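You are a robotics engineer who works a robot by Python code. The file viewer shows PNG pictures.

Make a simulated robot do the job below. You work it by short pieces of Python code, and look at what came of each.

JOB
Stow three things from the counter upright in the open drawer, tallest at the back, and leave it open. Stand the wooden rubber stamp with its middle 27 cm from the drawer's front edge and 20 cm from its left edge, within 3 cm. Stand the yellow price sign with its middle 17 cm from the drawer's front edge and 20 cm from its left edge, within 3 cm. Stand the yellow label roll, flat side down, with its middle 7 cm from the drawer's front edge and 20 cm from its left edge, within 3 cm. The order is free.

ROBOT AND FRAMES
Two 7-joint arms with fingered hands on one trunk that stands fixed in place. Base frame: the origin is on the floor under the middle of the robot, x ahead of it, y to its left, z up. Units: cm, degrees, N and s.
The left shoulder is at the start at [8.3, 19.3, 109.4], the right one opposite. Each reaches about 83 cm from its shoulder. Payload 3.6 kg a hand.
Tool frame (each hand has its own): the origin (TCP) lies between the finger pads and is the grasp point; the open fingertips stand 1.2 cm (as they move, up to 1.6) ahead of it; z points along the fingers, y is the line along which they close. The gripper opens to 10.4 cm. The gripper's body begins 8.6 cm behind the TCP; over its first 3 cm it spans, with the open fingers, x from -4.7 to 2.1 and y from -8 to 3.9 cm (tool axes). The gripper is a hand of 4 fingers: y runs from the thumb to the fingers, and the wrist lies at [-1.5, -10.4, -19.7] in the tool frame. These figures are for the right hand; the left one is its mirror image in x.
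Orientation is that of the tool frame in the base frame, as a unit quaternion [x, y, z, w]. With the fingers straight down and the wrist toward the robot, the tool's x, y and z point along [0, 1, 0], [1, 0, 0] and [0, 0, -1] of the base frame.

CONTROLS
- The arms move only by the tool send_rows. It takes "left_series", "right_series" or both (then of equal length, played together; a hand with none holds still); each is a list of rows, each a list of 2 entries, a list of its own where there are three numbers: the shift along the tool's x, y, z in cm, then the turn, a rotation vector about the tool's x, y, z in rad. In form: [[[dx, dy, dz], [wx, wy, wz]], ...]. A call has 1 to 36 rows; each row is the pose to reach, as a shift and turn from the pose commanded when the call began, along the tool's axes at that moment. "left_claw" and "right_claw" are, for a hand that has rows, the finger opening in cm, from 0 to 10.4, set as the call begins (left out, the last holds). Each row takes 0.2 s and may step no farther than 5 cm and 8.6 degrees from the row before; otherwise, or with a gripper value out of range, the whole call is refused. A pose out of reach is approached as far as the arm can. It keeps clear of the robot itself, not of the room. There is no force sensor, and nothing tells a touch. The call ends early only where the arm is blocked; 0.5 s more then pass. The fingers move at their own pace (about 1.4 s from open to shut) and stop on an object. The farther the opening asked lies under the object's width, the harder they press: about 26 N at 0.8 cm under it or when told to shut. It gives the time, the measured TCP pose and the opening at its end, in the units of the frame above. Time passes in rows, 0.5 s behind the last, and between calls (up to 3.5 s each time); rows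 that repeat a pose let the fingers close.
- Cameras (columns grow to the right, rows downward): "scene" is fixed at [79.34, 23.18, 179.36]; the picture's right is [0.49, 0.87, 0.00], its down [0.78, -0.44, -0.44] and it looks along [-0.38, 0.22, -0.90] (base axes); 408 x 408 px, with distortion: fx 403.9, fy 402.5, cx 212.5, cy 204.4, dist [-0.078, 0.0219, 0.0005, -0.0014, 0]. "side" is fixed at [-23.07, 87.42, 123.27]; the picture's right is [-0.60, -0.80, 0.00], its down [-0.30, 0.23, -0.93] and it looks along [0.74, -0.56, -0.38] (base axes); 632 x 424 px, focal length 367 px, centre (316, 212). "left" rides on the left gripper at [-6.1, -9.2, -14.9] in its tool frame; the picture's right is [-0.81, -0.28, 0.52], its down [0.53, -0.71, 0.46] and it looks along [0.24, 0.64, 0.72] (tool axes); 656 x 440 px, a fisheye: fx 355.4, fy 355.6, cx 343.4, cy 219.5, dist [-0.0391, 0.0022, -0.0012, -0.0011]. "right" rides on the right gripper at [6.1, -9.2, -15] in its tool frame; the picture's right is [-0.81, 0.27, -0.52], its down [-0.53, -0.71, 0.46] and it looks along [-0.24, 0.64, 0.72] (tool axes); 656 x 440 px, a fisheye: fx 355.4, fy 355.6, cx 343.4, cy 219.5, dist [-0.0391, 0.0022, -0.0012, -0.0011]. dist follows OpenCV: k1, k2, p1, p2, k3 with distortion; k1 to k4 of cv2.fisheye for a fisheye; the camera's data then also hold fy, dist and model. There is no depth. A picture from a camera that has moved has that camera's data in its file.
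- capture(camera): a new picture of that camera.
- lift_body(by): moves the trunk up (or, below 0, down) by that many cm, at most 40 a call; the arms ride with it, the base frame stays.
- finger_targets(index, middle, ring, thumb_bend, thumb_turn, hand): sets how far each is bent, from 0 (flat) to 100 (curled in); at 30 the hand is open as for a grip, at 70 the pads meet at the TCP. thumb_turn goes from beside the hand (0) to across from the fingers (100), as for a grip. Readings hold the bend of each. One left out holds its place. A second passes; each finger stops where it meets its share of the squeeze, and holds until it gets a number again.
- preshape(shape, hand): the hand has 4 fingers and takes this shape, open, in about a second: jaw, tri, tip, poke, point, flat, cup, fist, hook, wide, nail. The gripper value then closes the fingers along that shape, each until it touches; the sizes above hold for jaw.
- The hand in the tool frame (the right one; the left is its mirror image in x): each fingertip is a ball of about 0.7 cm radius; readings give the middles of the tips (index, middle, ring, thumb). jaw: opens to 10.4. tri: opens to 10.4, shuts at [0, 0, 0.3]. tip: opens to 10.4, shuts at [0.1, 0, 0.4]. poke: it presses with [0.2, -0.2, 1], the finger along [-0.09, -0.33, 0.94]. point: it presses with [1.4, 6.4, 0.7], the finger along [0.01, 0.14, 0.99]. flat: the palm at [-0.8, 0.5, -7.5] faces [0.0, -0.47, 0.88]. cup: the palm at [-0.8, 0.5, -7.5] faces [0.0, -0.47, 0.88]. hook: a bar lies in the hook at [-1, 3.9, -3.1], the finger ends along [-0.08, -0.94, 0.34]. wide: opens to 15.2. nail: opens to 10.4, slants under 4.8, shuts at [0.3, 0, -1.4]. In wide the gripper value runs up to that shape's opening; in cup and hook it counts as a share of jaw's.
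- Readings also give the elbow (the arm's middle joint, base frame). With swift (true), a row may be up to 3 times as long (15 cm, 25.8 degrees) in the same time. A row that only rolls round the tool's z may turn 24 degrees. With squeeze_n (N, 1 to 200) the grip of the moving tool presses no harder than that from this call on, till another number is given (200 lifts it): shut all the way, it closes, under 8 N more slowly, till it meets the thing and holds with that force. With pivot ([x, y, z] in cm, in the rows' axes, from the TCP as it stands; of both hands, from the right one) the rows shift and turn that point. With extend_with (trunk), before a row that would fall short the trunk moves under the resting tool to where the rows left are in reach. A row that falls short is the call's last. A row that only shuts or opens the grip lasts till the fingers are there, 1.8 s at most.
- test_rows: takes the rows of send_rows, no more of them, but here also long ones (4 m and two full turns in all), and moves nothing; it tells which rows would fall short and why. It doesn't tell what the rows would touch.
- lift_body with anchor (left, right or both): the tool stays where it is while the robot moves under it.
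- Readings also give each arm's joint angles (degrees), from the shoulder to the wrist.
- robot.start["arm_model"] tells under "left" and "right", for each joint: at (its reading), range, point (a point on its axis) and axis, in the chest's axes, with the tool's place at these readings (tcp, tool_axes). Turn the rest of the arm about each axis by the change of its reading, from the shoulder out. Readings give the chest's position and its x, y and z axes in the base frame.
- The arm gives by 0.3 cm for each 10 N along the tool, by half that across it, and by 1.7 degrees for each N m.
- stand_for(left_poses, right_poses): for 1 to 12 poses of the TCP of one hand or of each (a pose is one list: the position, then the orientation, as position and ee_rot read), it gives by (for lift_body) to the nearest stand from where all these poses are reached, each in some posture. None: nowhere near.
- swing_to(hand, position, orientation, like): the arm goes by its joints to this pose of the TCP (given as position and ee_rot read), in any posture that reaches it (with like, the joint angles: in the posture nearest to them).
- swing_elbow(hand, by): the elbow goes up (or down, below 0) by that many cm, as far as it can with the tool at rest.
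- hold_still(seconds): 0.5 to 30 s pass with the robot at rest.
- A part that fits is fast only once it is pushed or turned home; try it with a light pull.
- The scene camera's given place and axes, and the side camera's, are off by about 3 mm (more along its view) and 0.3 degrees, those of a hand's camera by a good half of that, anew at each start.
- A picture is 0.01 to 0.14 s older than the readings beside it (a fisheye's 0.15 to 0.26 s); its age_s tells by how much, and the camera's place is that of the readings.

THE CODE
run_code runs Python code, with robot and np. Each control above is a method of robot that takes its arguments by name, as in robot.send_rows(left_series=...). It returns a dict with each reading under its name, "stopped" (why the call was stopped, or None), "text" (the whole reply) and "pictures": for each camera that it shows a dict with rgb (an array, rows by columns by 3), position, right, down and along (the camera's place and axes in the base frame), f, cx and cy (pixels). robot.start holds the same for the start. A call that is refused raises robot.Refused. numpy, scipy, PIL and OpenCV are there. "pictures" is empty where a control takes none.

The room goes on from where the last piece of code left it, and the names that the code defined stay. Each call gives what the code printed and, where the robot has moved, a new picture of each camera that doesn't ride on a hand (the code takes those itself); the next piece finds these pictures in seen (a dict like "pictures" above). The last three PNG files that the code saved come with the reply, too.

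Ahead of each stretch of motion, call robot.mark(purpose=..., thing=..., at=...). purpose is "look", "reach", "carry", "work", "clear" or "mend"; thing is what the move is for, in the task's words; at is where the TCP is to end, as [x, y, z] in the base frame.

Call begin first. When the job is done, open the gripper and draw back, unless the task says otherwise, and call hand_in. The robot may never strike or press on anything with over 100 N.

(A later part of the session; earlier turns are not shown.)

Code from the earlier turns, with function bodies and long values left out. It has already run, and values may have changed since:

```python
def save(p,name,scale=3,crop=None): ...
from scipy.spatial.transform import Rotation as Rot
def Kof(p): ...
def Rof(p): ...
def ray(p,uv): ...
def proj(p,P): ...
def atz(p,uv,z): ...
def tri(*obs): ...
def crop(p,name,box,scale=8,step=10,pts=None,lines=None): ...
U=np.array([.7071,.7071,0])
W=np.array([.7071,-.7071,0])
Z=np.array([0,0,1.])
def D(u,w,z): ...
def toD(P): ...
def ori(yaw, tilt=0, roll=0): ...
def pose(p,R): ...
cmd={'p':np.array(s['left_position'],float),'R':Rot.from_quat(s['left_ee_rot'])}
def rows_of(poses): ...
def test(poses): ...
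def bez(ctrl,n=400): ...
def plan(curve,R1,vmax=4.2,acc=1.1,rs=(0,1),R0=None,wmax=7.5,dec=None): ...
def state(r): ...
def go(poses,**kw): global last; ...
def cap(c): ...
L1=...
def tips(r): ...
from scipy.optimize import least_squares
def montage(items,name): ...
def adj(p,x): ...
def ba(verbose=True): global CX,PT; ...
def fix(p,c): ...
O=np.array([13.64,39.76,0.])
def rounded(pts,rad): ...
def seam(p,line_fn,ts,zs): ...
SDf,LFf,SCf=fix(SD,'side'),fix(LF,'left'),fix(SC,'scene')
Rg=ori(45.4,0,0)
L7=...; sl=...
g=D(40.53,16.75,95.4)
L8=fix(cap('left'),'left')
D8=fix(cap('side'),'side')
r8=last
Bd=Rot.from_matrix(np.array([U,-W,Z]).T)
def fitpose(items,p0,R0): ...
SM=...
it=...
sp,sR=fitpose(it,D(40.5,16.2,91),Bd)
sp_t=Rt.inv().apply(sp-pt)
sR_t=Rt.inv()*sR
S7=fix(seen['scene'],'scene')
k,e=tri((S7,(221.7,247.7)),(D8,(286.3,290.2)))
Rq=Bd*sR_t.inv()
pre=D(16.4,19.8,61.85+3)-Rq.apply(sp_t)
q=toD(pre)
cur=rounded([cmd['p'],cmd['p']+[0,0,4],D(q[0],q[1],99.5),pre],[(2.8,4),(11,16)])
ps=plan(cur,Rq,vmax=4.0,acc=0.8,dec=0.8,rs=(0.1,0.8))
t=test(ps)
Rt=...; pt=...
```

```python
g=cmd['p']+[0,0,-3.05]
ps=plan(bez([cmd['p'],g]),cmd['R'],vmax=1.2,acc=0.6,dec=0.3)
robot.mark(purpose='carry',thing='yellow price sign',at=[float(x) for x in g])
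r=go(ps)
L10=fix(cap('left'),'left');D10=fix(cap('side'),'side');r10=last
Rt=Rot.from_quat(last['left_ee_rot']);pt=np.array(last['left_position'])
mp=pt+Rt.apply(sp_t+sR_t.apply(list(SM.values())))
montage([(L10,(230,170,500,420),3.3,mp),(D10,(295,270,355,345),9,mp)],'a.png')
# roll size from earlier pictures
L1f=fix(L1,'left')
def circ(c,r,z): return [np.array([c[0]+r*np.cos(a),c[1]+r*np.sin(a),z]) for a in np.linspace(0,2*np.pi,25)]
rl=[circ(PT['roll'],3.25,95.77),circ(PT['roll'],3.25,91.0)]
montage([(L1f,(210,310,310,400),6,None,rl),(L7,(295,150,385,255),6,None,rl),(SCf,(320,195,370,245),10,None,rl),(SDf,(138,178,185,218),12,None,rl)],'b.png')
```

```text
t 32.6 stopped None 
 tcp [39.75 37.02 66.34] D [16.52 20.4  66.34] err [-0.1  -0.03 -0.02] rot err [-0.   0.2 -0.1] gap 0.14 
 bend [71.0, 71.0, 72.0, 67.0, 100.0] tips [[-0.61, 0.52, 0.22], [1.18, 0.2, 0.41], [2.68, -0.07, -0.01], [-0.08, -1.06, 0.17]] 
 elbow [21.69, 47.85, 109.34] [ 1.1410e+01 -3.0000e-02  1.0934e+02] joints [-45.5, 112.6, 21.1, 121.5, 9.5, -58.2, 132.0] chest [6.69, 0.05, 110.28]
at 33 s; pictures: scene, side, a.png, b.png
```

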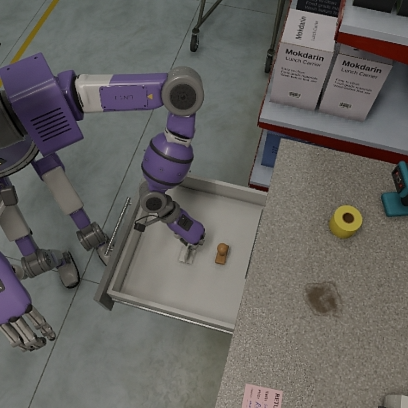

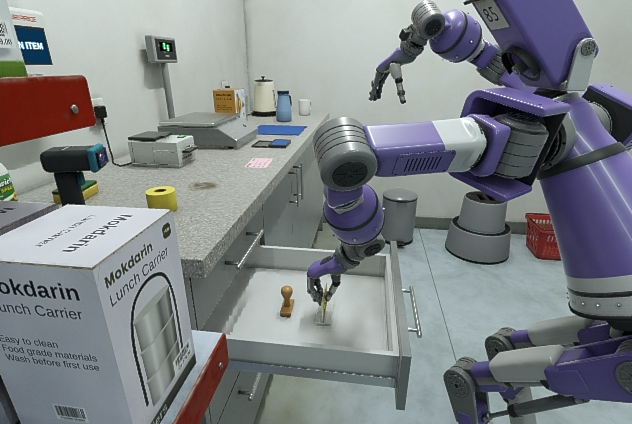

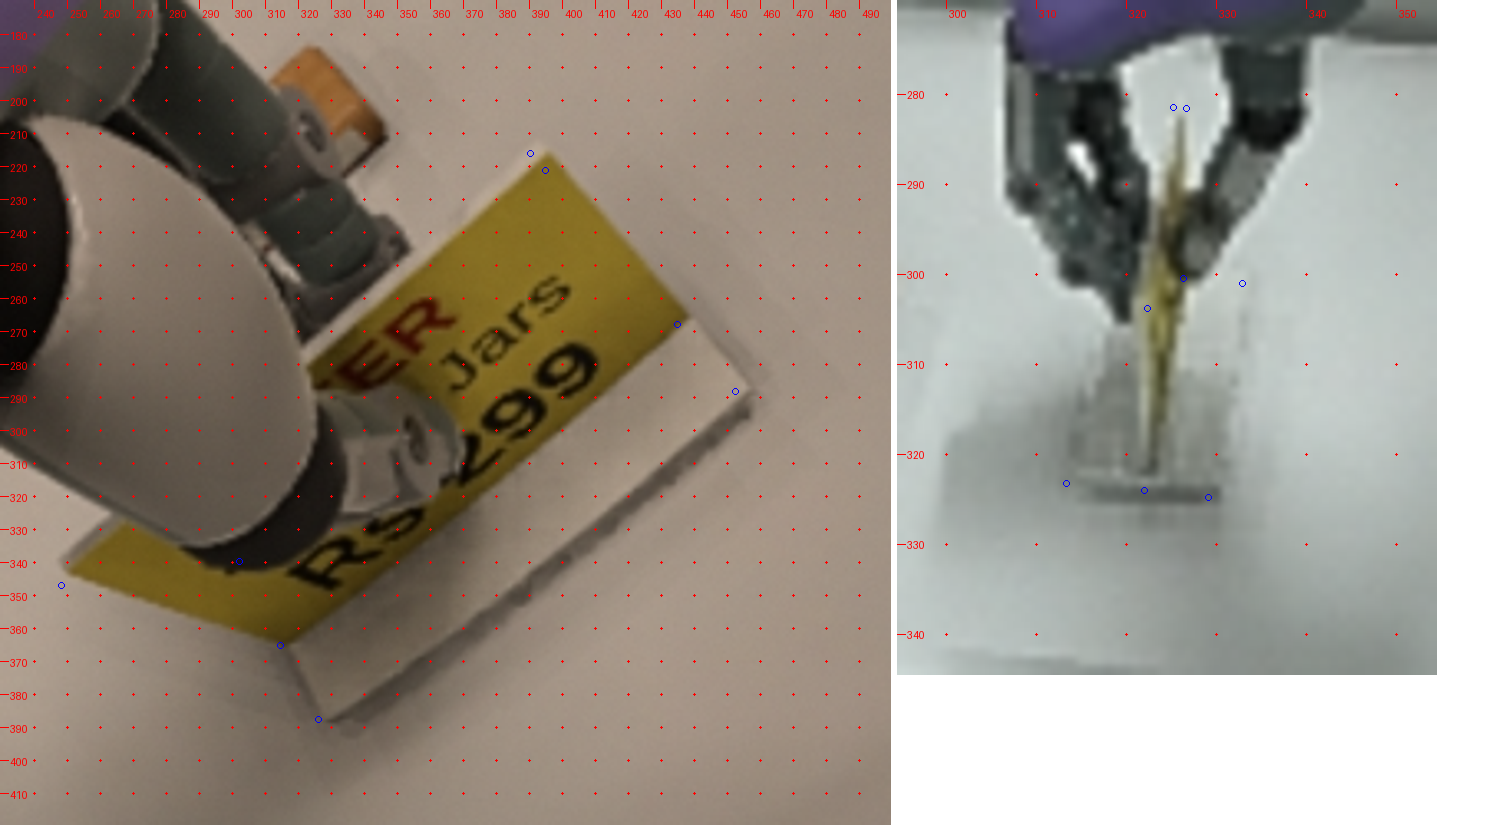

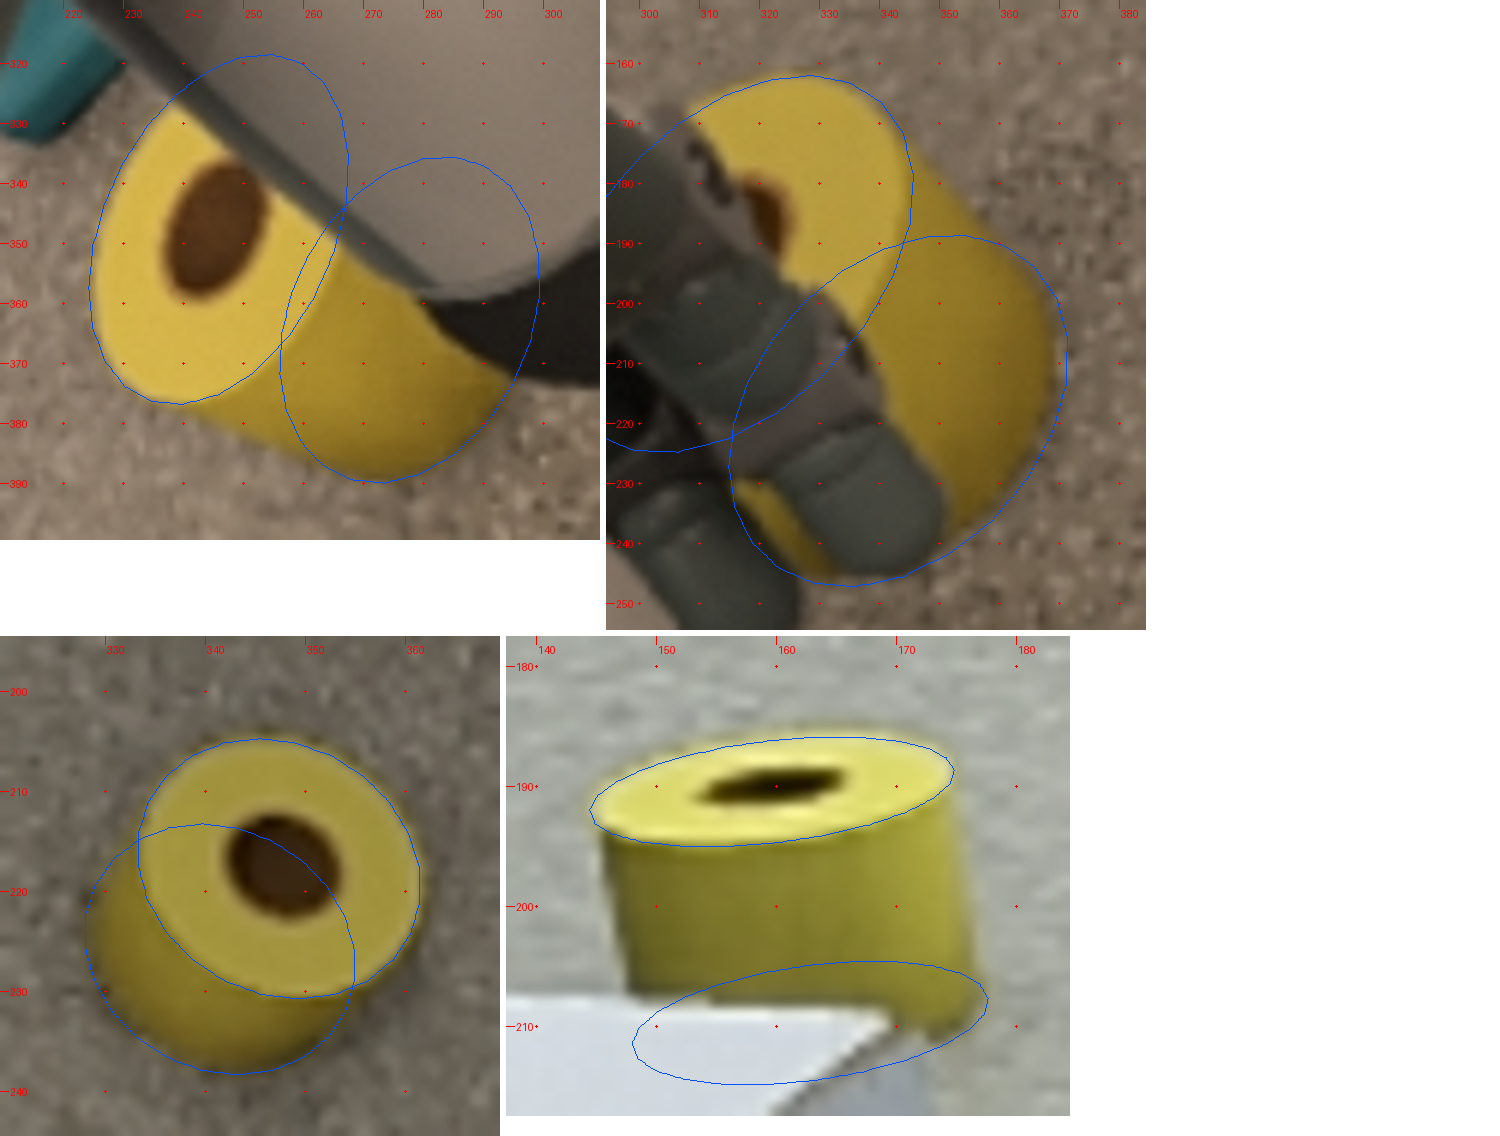

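```python
Rr=ori(40,10.5)
rc=PT['roll'].copy();rc[2]=94.0
gr=rc-Rr.apply([0.15,0,0])-0.07*U
pre=gr+Rr.apply([0,0,-6.0])
q=toD(cmd['p']);qp=toD(pre);print(q,qp)
cur=rounded([cmd['p'],D(q[0]-0.6,q[1],72),D(22,18.5,101),D(qp[0]-0.8,qp[1],104),pre],[2.5,(13,12),(7,3.2)])
ps=plan(cur,Rr,vmax=4.5,acc=1.0,dec=0.8,rs=(0.15,0.8))
for p,R in ps: print(toD(p))
t=test(ps+[(gr,Rr)])
if 'every row is in reach' in t['text']:
    robot.mark(purpose='clear',thing='yellow price sign',at=[float(x) for x in cmd['p']])
    r=go([(cmd['p'],cmd['R'])],left_claw=3.5)
    robot.mark(purpose='reach',thing='yellow label roll',at=[float(x) for x in pre])
    r=go(ps,left_claw=7.5)
    L11=fix(cap('left'),'left');D11=fix(cap('side'),'side')
    montage([(L11,(230,170,500,420),3.3,tips(last),rl),(D11,(125,140,200,220),8,tips(last),rl)],'a.png')
```

```text
[16.61 20.45 66.36] [52.82 14.66 99.9 ]
[16.55 20.45 66.9 ]
[16.4  20.45 68.38]
[16.19 20.44 70.8 ]
[16.46 20.3  74.15]
[17.3  20.03 78.27]
[18.19 19.74 82.53]
[19.07 19.45 86.8 ]
[20.09 19.15 91.03]
[21.85 18.77 94.99]
[24.56 18.29 98.36]
[ 28.17  17.75 100.72]
[ 32.3   17.18 101.97]
[ 36.6   16.63 102.46]
[ 40.91  16.08 102.89]
[ 45.03  15.55 103.3 ]
[ 48.45  15.12 103.4 ]
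[ 51.05  14.81 102.8 ]
[ 52.43  14.67 101.49]
[ 52.74  14.66 100.34]
[52.82 14.66 99.9 ]
every row is in reach
left fingertips at the last pose, as now bent (base frame): [[63.0, 67.3, 93.9], [61.7, 68.4, 93.7], [60.4, 69.4, 94.1], [61.5, 66.7, 93.7]]
t 34.1 stopped None 
 tcp [39.75 37.02 66.36] D [16.52 20.4  66.36] err [-0.1  -0.03  0.  ] rot err [-0.   0.2 -0.1] gap 3.61 
 bend [57.0, 56.0, 57.0, 56.0, 100.0] tips [[-0.65, 2.4, 0.33], [1.0, 2.52, 0.39], [2.67, 2.43, 0.02], [0.0, -2.62, 0.31]] 
 elbow [21.38, 47.93, 109.17] [ 11.25  -0.3  109.17] joints [-45.5, 112.6, 21.1, 121.5, 9.5, -58.2, 132.0] chest [6.69, 0.05, 110.28]
t 38.4 stopped None 
 tcp [61.14 66.72 99.89] D [52.65 14.52 99.89] err [-0.22 -0.02 -0.01] rot err [-0.  -0.   0.1] gap 7.31 
 bend [42.0, 41.0, 41.0, 42.0, 99.0] tips [[-0.57, 4.35, 0.35], [1.1, 4.38, 0.38], [2.7, 4.49, 0.05], [0.06, -4.5, 0.28]] 
 elbow [23.94, 45.52, 115.91] [ 11.36   3.21 115.91] joints [-27.0, 118.9, 49.3, 43.8, 91.5, -46.0, 24.9] chest [6.69, 0.05, 110.27]
at 38 s; pictures: scene, side, a.png
```

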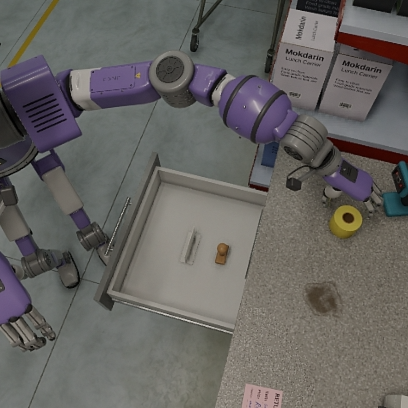

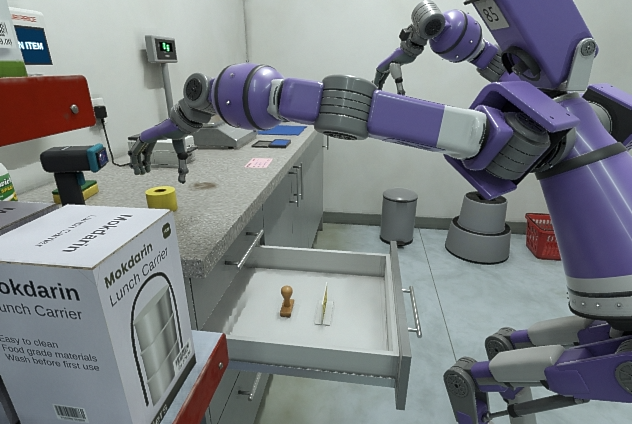

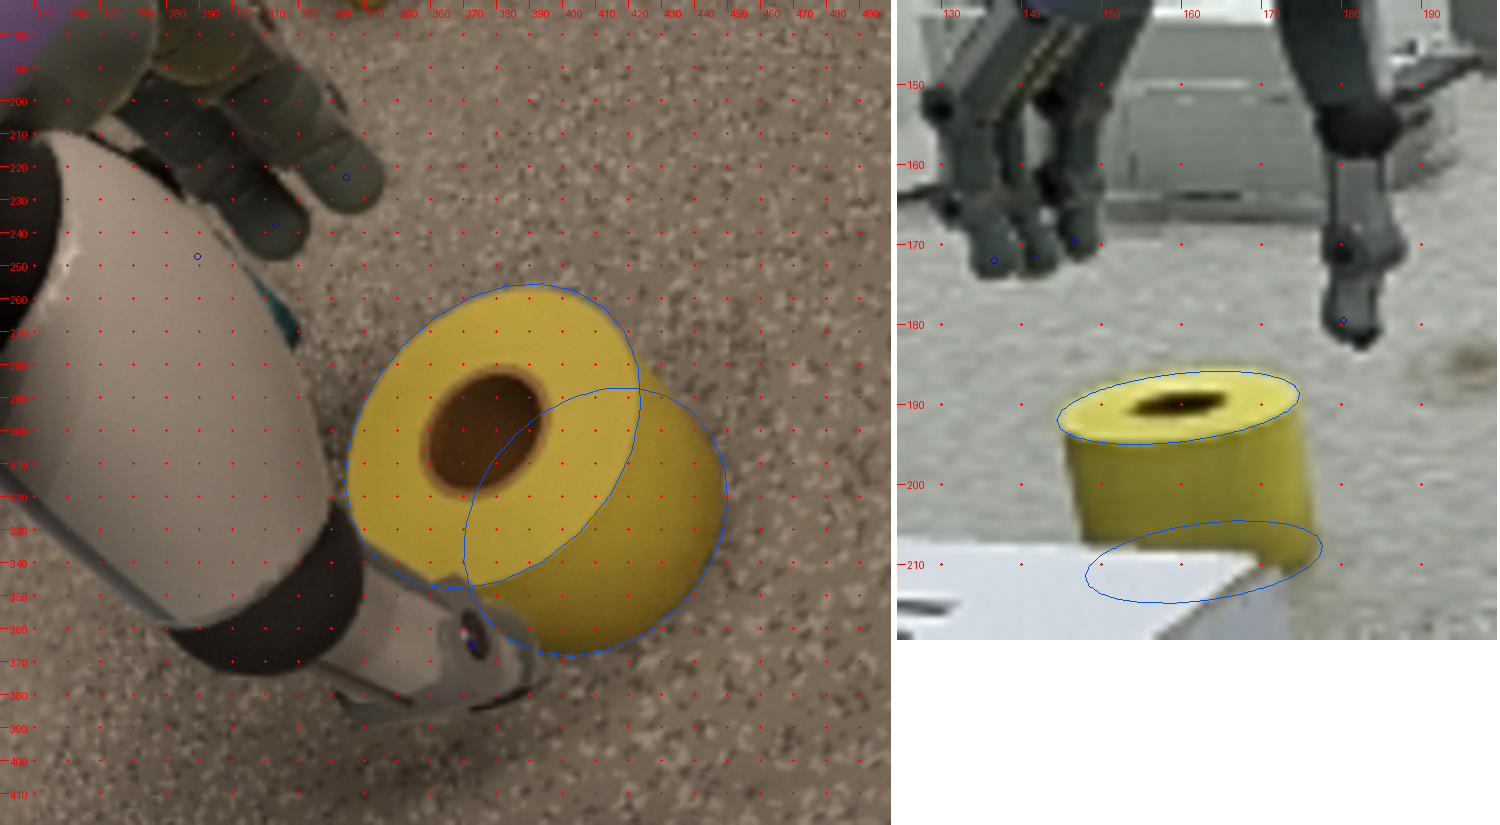

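```python
for uv in [(191,96),(222,120),(152,146)]:
    o,d=ray(L7,uv)
    print([toD(o+d*((u-(o-O)@U)/(d@U))) for u in (60,61.5)])
print('nose lens',toD(tri((L7,(187,136)),(SCf,(396,179)))[0]))
cmd_save=dict(cmd)
def carry_plan(p0,R0,Rend,end):
    q0=toD(p0);qe=toD(end)
    cur=rounded([p0,D(q0[0]-1,q0[1],98.3),D(24,18.5,98.3),D(qe[0]+1,qe[1],80),end],[(3,5),(7,8),(6,7)])
    return plan(cur,Rend,vmax=4.2,acc=0.8,dec=0.8,rs=(0.1,0.88),R0=R0)
Re=ori(-25,10.5)
ps=carry_plan(gr,Rr,Re,D(6.5,19.8,67.9))
for p,R in ps: print(toD(p),end=' ')
t=test([(gr,Rr)]+ps+[(D(6.5,19.8,64.9),Re)])
```

```text
[array([ 60.  ,  11.43, 108.14]), array([ 61.5 ,  10.82, 107.71])]
[array([ 60.  ,  11.64, 104.29]), array([ 61.5 ,  11.04, 103.66])]
[array([ 60.  ,   4.97, 107.42]), array([ 61.5 ,   4.03, 106.96])]
nose lens [ 60.89   7.69 105.19]
[53.81 14.76 94.43] [53.53 14.76 95.59] [52.47 14.85 97.17] [50.01 15.14 98.14] [46.62 15.57 98.3 ] [42.63 16.09 98.3 ] [38.61 16.61 98.3 ] [34.58 17.13 98.3 ] [30.56 17.65 98.3 ] [26.59 18.14 97.67] [22.92 18.53 96.  ] [19.74 18.83 93.5 ] [16.99 19.05 90.53] [14.28 19.27 87.52] [11.56 19.48 84.51] [ 9.22 19.66 81.21] [ 7.72 19.76 77.49] [ 7.04 19.8  74.13] [ 6.79 19.8  71.46] [ 6.63 19.8  69.53] [ 6.54 19.8  68.34] [ 6.5 19.8 67.9] every row is in reach
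left fingertips at the last pose, as now bent (base frame): [[36.0, 27.9, 65.3], [36.7, 29.5, 65.3], [37.4, 30.9, 65.8], [28.2, 32.2, 63.8]]
at 38 s; pictures: scene, side
```

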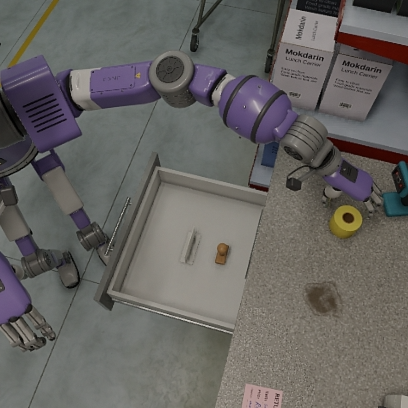

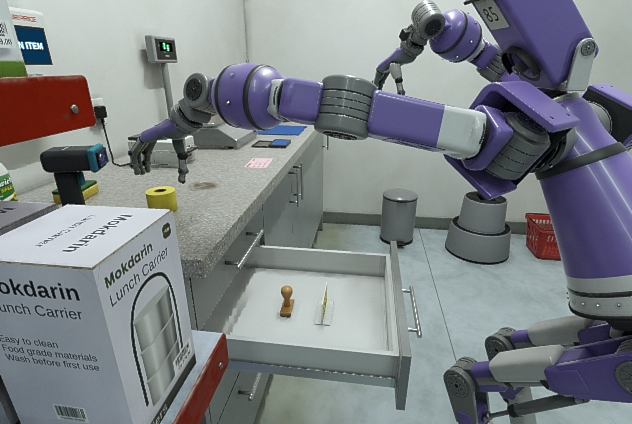

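```python
robot.mark(purpose='reach',thing='yellow label roll',at=[float(x) for x in gr])
r=robot.preshape(shape='tri',hand='left');state(r);last=r
L12=fix(cap('left'),'left');D12=fix(cap('side'),'side')
montage([(L12,(230,170,500,420),3.3,tips(last),rl),(D12,(85,115,200,220),5,tips(last),rl)],'a.png')
```

```text
t 39.3 stopped None 
 tcp [61.12 66.73 99.88] D [52.64 14.5  99.88] err [-0.24 -0.01 -0.02] rot err [0.  0.1 0.2] gap 10.18 
 bend [31.0, 30.0, 93.0, 33.0, 97.0] tips [[-0.8, 5.85, 0.34], [0.95, 5.94, 0.46], [2.49, -0.65, -5.33], [0.03, -5.92, 0.21]] 
 elbow [23.94, 45.52, 115.91] [ 11.36   3.21 115.91] joints [-26.9, 118.9, 49.2, 43.9, 91.4, -46.0, 25.0] chest [6.69, 0.05, 110.27]
at 39 s; pictures: scene, side, a.png
```

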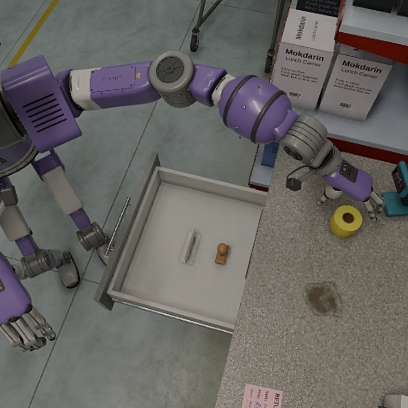

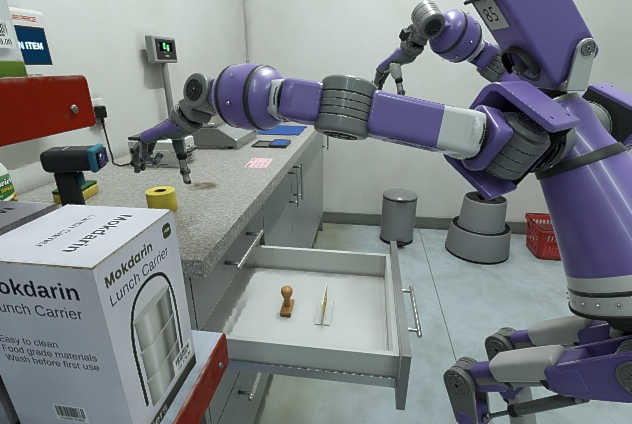

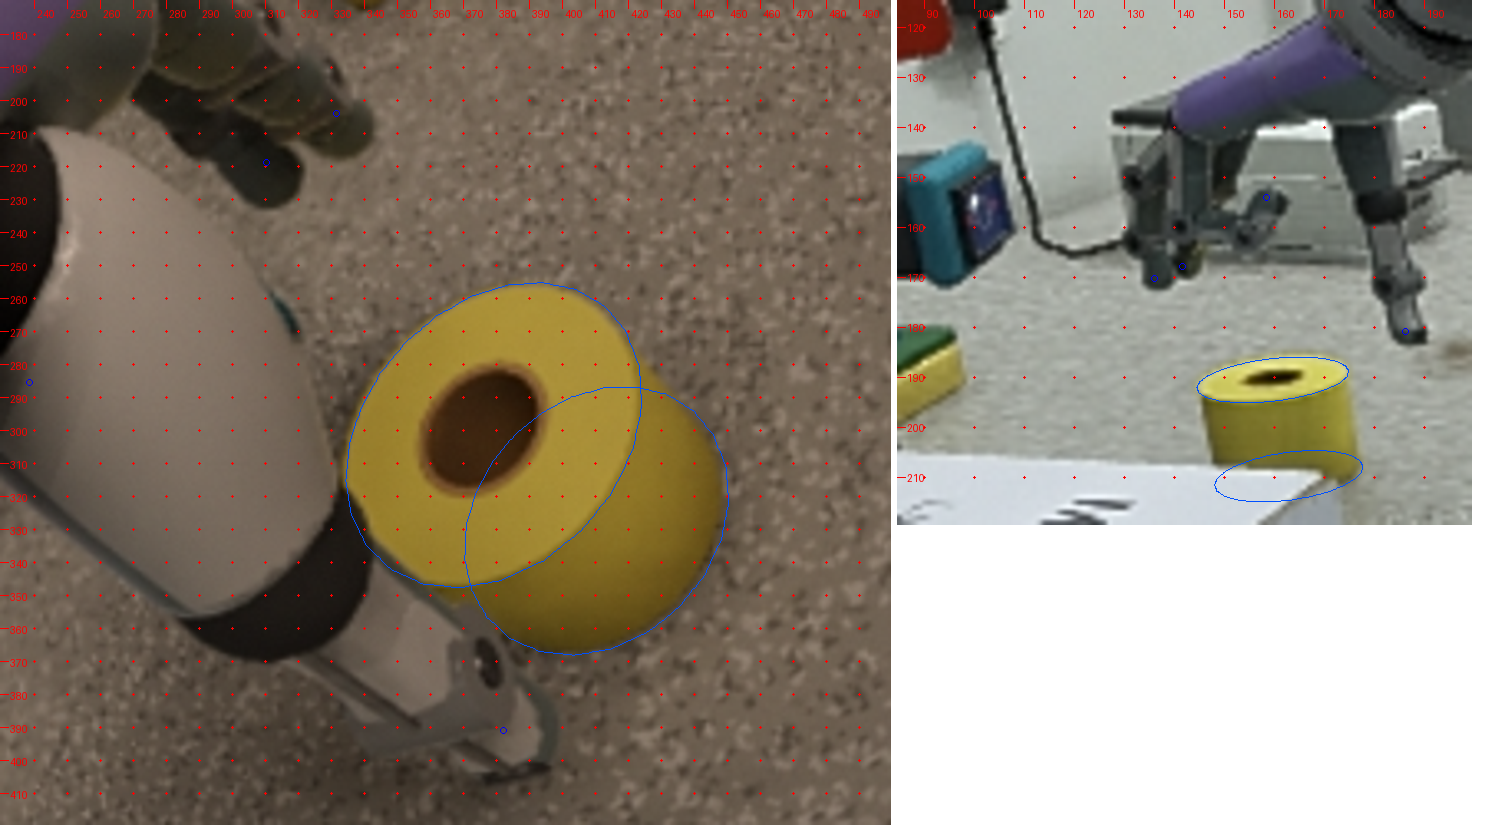

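```python
g=gr+0.12*U+0.03*W
ps=plan(bez([cmd['p'],g+[0,0,2.5],g]),Rr,vmax=2.0,acc=0.9,dec=0.6)
robot.mark(purpose='reach',thing='yellow label roll',at=[float(x) for x in g])
r=go(ps,left_claw=9.2)
Rt=Rot.from_quat(last['left_ee_rot']);pt=np.array(last['left_position']);e=Rt.inv().apply(rc-pt);print('roll in tool',e)
if r['stopped'] is None and abs(e[0]-0.08)<0.3 and abs(e[1])<0.4:
    r=go([(g,Rr)],left_claw=0.0,squeeze_n=7)
L13=fix(cap('left'),'left');D13=fix(cap('side'),'side');r13=last
montage([(L13,(230,170,500,420),3.3,tips(last),rl),(D13,(125,140,200,220),8,tips(last),rl)],'a.png')
```

```text
t 40.9 stopped None 
 tcp [62.28 67.62 94.05] D [54.09 14.69 94.05] err [-0.02  0.11  0.05] rot err [0.  0.1 0.2] gap 9.2 
 bend [35.0, 35.0, 95.0, 34.0, 98.0] tips [[-0.83, 5.27, 0.41], [0.93, 5.24, 0.36], [2.53, -0.75, -5.57], [-0.03, -5.42, 0.3]] 
 elbow [25.78, 44.73, 113.24] [ 12.1    5.07 113.24] joints [-38.2, 121.0, 51.1, 37.6, 97.2, -38.7, 22.5] chest [6.69, 0.05, 110.27]
roll in tool [ 0.07519723 -0.11417592  0.02985311]
t 42.6 stopped None 
 tcp [62.28 67.6  94.05] D [54.08 14.71 94.05] err [-0.02  0.09  0.05] rot err [0.  0.1 0.2] gap 6.02 
 bend [48.0, 48.0, 97.0, 46.0, 99.0] tips [[-0.88, 3.43, 0.31], [0.88, 3.64, 0.44], [2.49, -0.75, -5.8], [0.06, -3.85, 0.2]] 
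 elbow [25.78, 44.73, 113.24] [ 12.1    5.07 113.24] joints [-38.2, 121.0, 51.1, 37.5, 97.3, -38.8, 22.5] chest [6.68, 0.04, 110.27]
at 43 s; pictures: scene, side, a.png
```

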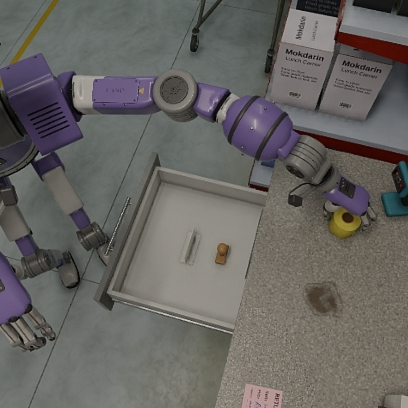

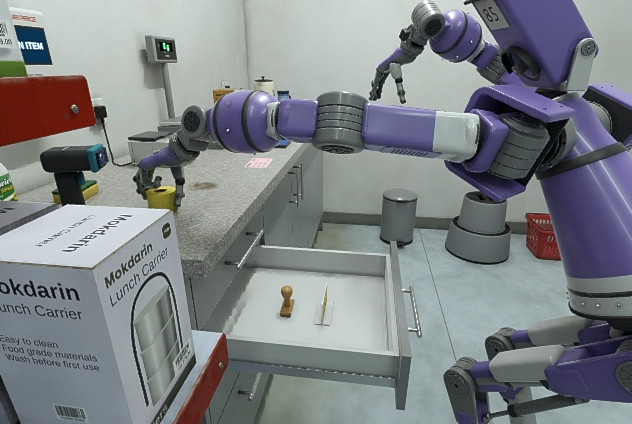

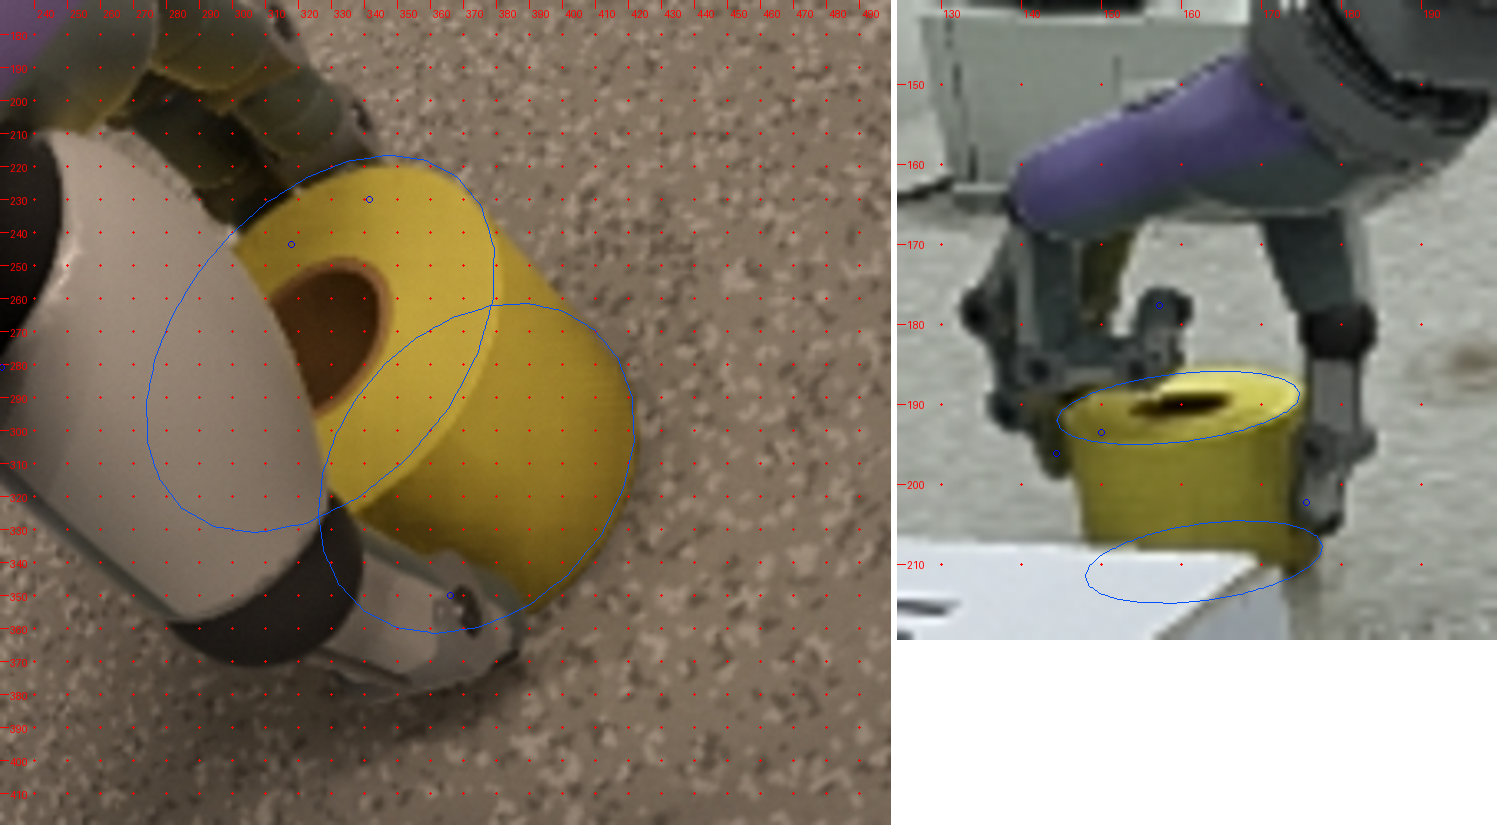

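```python
pre=D(6.65,20.05,67.9)
ps=carry_plan(cmd['p'],cmd['R'],Re,pre)
t=test(ps)
if 'every row is in reach' in t['text']:
    robot.mark(purpose='carry',thing='yellow label roll',at=[float(x) for x in pre])
    r=go(ps)
    L14=fix(cap('left'),'left');D14=fix(cap('side'),'side');r14=last
    def inhand(lines,ra,rb):
        Ra,Rb_=Rot.from_quat(ra['left_ee_rot']),Rot.from_quat(rb['left_ee_rot'])
        return [np.array(rb['left_position'])+Rb_.apply(Ra.inv().apply(np.array(L)-ra['left_position'])) for L in lines]
    rl2=[np.array(L)-0.18*U for L in rl]
    m=inhand(rl2,r13,r14)
    montage([(L14,(230,170,500,420),3.3,tips(last),m),(D14,(330,255,405,345),8,tips(last),m)],'a.png')
    save(L14,'b.png',2)
```

```text
every row is in reach
left fingertips at the last pose, as now bent (base frame): [[35.3, 28.0, 68.2], [36.2, 29.6, 68.2], [32.0, 33.3, 73.5], [29.1, 31.9, 66.9]]
t 47.3 stopped None 
 tcp [32.58 30.33 67.86] D [ 6.72 20.06 67.86] err [ 0.06  0.05 -0.04] rot err [ 0.2  0.1 -0.1] gap 5.84 
 bend [48.0, 48.0, 100.0, 47.0, 99.0] tips [[-0.88, 3.43, 0.31], [0.88, 3.64, 0.44], [2.43, -0.48, -6.56], [0.06, -3.85, 0.2]] 
 elbow [-8.07, 37.89, 89.83] [-16.67 -14.03  89.83] joints [-13.0, 33.8, 22.8, 126.2, 62.1, -42.7, -31.5] chest [6.57, -0.0, 110.38]
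at 47 s; pictures: scene, side, a.png, b.png
```

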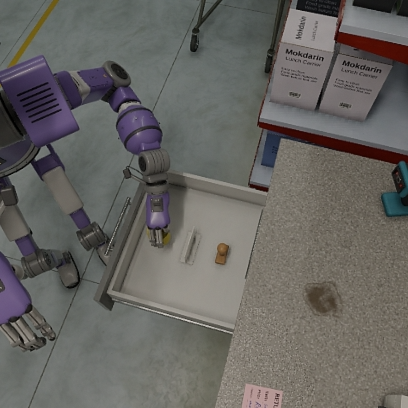

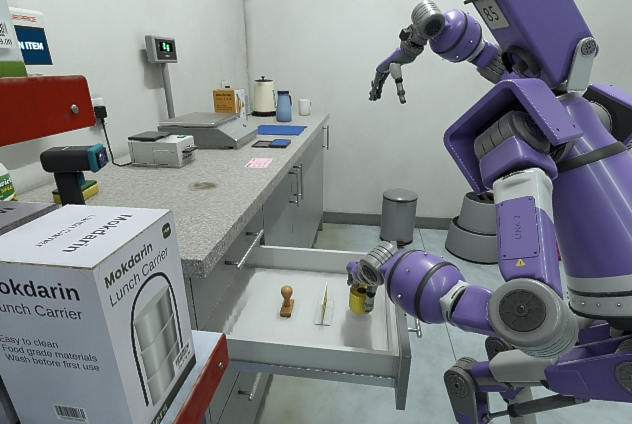

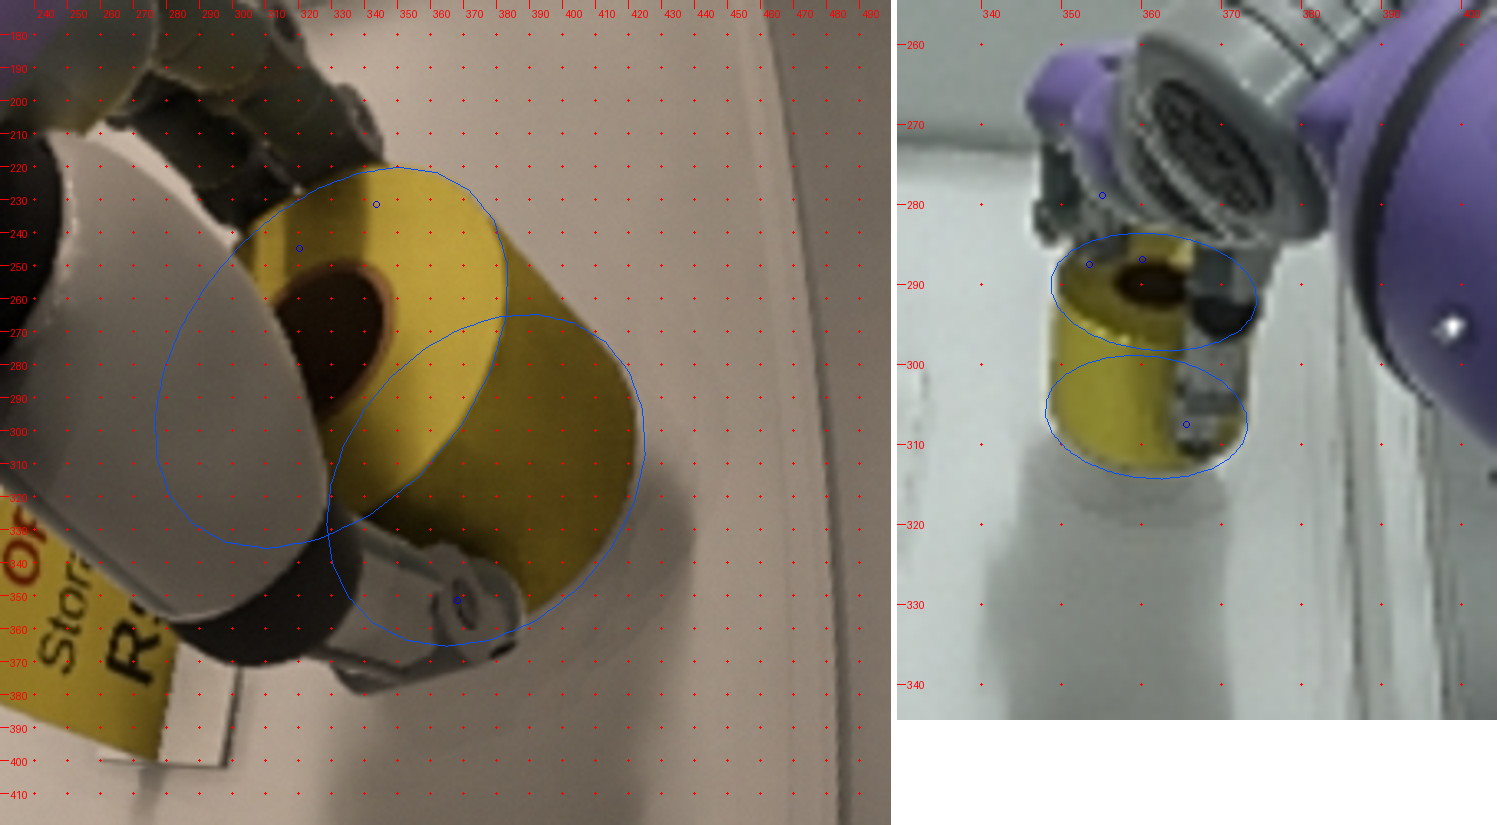

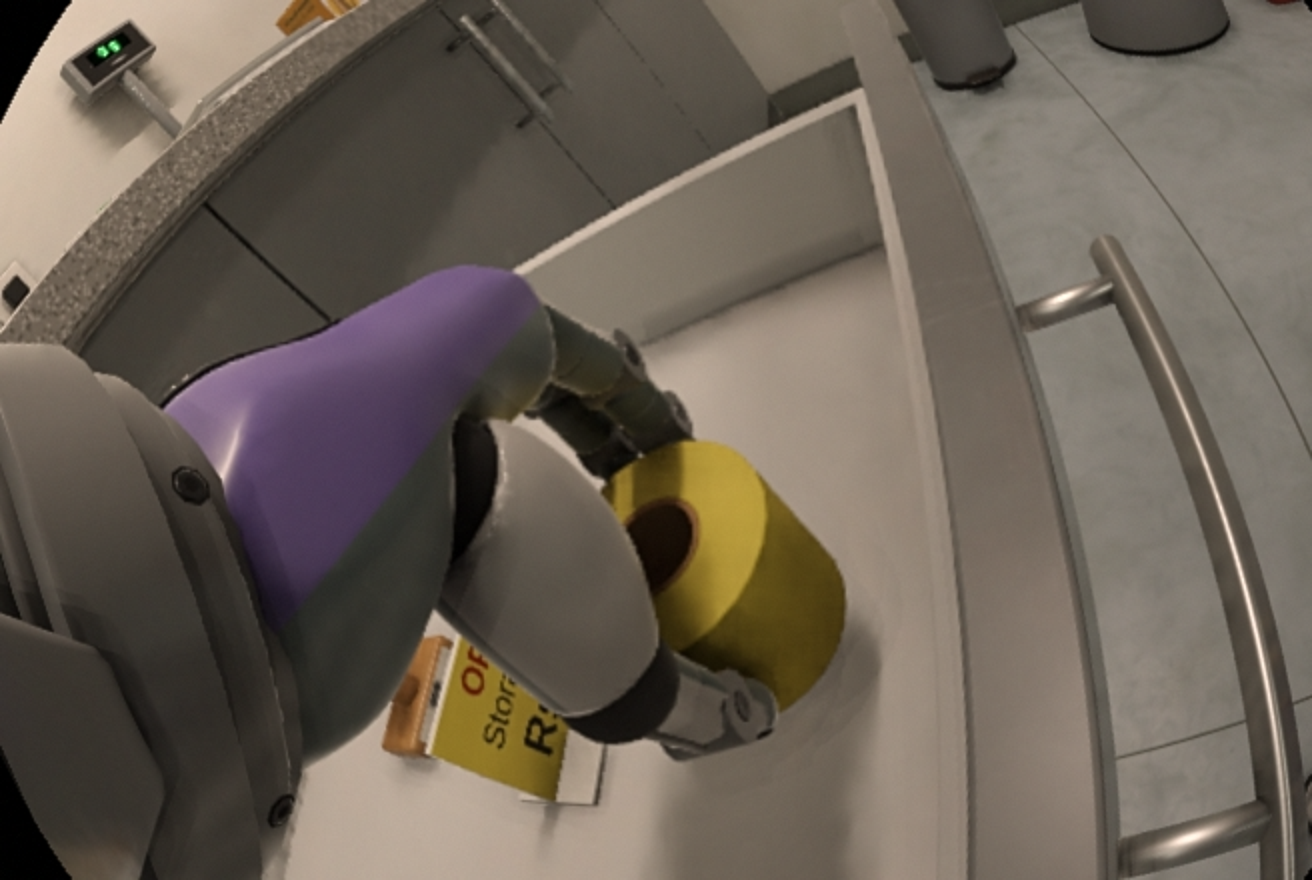

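```python
g=D(6.65,20.05,64.85)
ps=plan(bez([cmd['p'],g]),Re,vmax=1.2,acc=0.6,dec=0.3)
robot.mark(purpose='carry',thing='yellow label roll',at=[float(x) for x in g])
r=go(ps)
L15=fix(cap('left'),'left');D15=fix(cap('side'),'side');r15=last
m=inhand(rl2,r13,r15)
montage([(L15,(230,170,500,420),3.3,tips(last),m),(D15,(330,255,405,345),8,tips(last),m)],'a.png')
Rf=ori(-10,10.5)
end=D(12,18,92)
out=plan(rounded([g,g+[0,0,9],end],[4]),Rf,vmax=4.0,acc=0.9,dec=0.9,rs=(0.3,1))
t=test(out)
```

```text
t 48.9 stopped None 
 tcp [32.43 30.43 64.9 ] D [ 6.69 19.88 64.9 ] err [-0.09  0.15  0.05] rot err [ 0.3  0.3 -0.2] gap 5.93 
 bend [48.0, 48.0, 100.0, 47.0, 99.0] tips [[-0.81, 3.45, 0.43], [0.88, 3.64, 0.44], [2.5, -0.39, -6.57], [-0.11, -3.73, 0.35]] 
 elbow [-7.69, 36.97, 89.06] [-17.06 -13.11  89.06] joints [-11.2, 33.3, 18.7, 120.9, 62.5, -39.0, -35.6] chest [6.58, 0.01, 110.38]
left hand would fall short: row 8, 9, 10, 11 (row 8: joint 4 at its end (1 is at the shoulder); short by 1.1 cm and 1.0 degrees; the last pose is in reach with the trunk moved by -5.0 cm; with extend_with the robot looks for a place from which the rows are in reach)
left fingertips at the last pose, as now bent (base frame): [[38.2, 34.1, 92.3], [38.6, 35.8, 92.3], [33.7, 38.2, 98.5], [31.2, 36.0, 91.1]]
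at 49 s; pictures: scene, side, a.png
```

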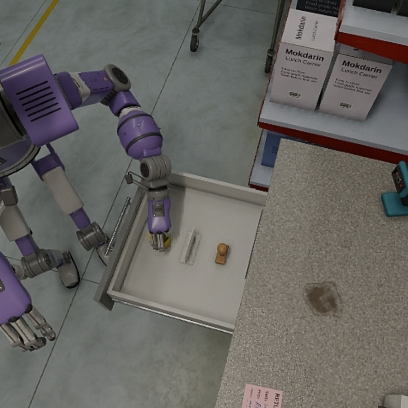

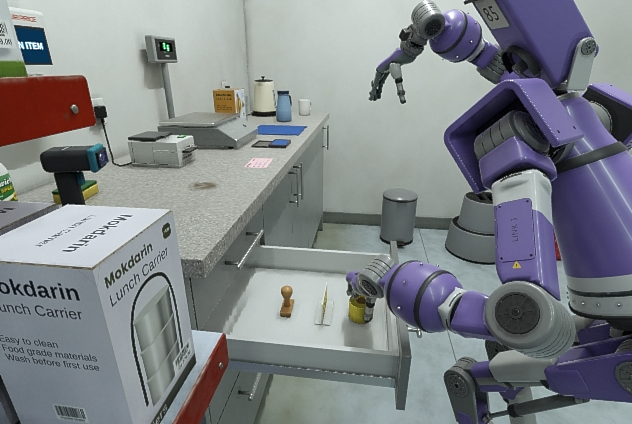

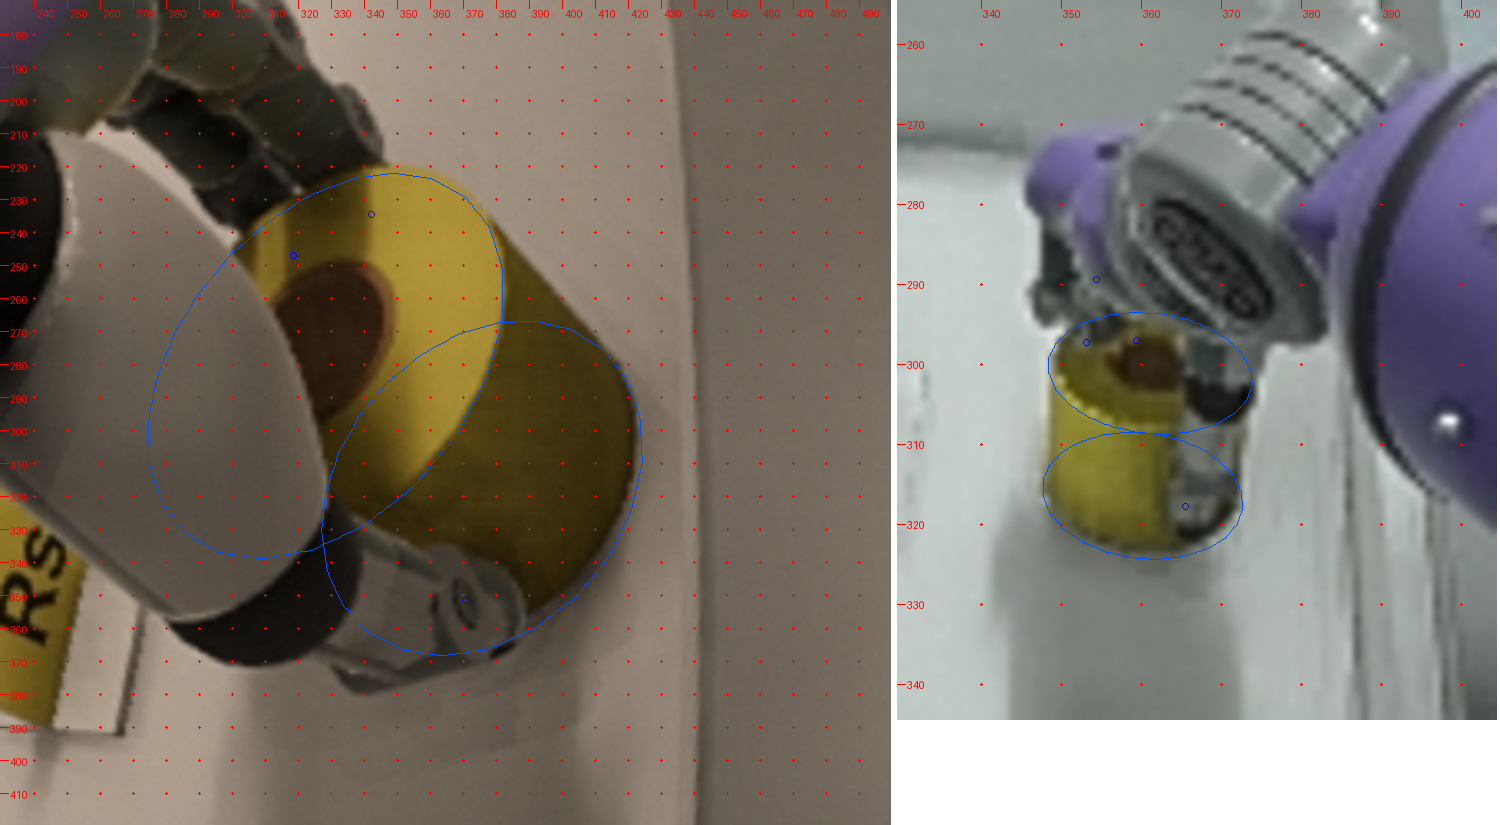

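```python
ok=None
for end,Rf in [(D(14,22,90),Re),(D(16,24,90),Re),(D(18,22,92),ori(-10,10.5))]:
    out=plan(rounded([g,g+[0,0,9],end],[4]),Rf,vmax=4.0,acc=0.9,dec=0.9,rs=(0.3,1))
    t=test(out)
    if 'every row is in reach' in t['text']: ok=out;break
if ok:
    robot.mark(purpose='clear',thing='yellow label roll',at=[float(x) for x in end])
    r=go([(g,Re)],left_claw=9.5)
    r=go(ok)
    SE=fix(cap('scene'),'scene');DE=fix(cap('side'),'side');LE=fix(cap('left'),'left')
    box=[[D(0,0,69.25),D(0,39.87,69.25),D(36,39.87,69.25)],[D(0,0,69.25),D(36,0,69.25)]]
    tg=[D(27,20,61.87),D(17,20,61.87),D(7,20,61.87)]
    crop(SE,'a.png',(100,155,270,335),7,pts=tg,lines=box)
    crop(DE,'b.png',(255,240,410,365),9,pts=tg,lines=box)
    save(LE,'c.png',2)
```

```text
every row is in reach
left fingertips at the last pose, as now bent (base frame): [[41.9, 31.9, 90.3], [42.7, 33.4, 90.3], [38.7, 37.0, 96.5], [35.7, 35.5, 89.1]]
t 50.5 stopped None 
 tcp [32.43 30.43 64.9 ] D [ 6.69 19.88 64.9 ] err [-0.09  0.15  0.05] rot err [ 0.3  0.3 -0.2] gap 9.47 
 bend [32.0, 34.0, 95.0, 34.0, 98.0] tips [[-0.91, 5.5, 0.37], [0.88, 5.41, 0.42], [2.49, -0.67, -5.46], [0.02, -5.51, 0.3]] 
 elbow [-7.44, 37.32, 88.9] [-16.63 -13.18  88.9 ] joints [-11.2, 33.3, 18.7, 120.9, 62.5, -39.0, -35.6] chest [6.57, -0.0, 110.38]
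t 53.3 stopped None 
 tcp [39.16 34.08 90.12] D [14.03 22.06 90.12] err [ 0.06 -0.02  0.12] rot err [ 0.2  0.1 -0.1] gap 9.48 
 bend [33.0, 34.0, 95.0, 34.0, 98.0] tips [[-0.91, 5.5, 0.37], [0.88, 5.41, 0.42], [2.49, -0.67, -5.46], [0.02, -5.51, 0.3]] 
 elbow [1.26, 46.69, 96.54] [ -3.85 -13.65  96.54] joints [-3.2, 57.9, 50.3, 133.6, 81.9, -66.9, -6.5] chest [6.57, -0.0, 110.65]
at 53 s; pictures: scene, side, a.png, b.png, c.png
```

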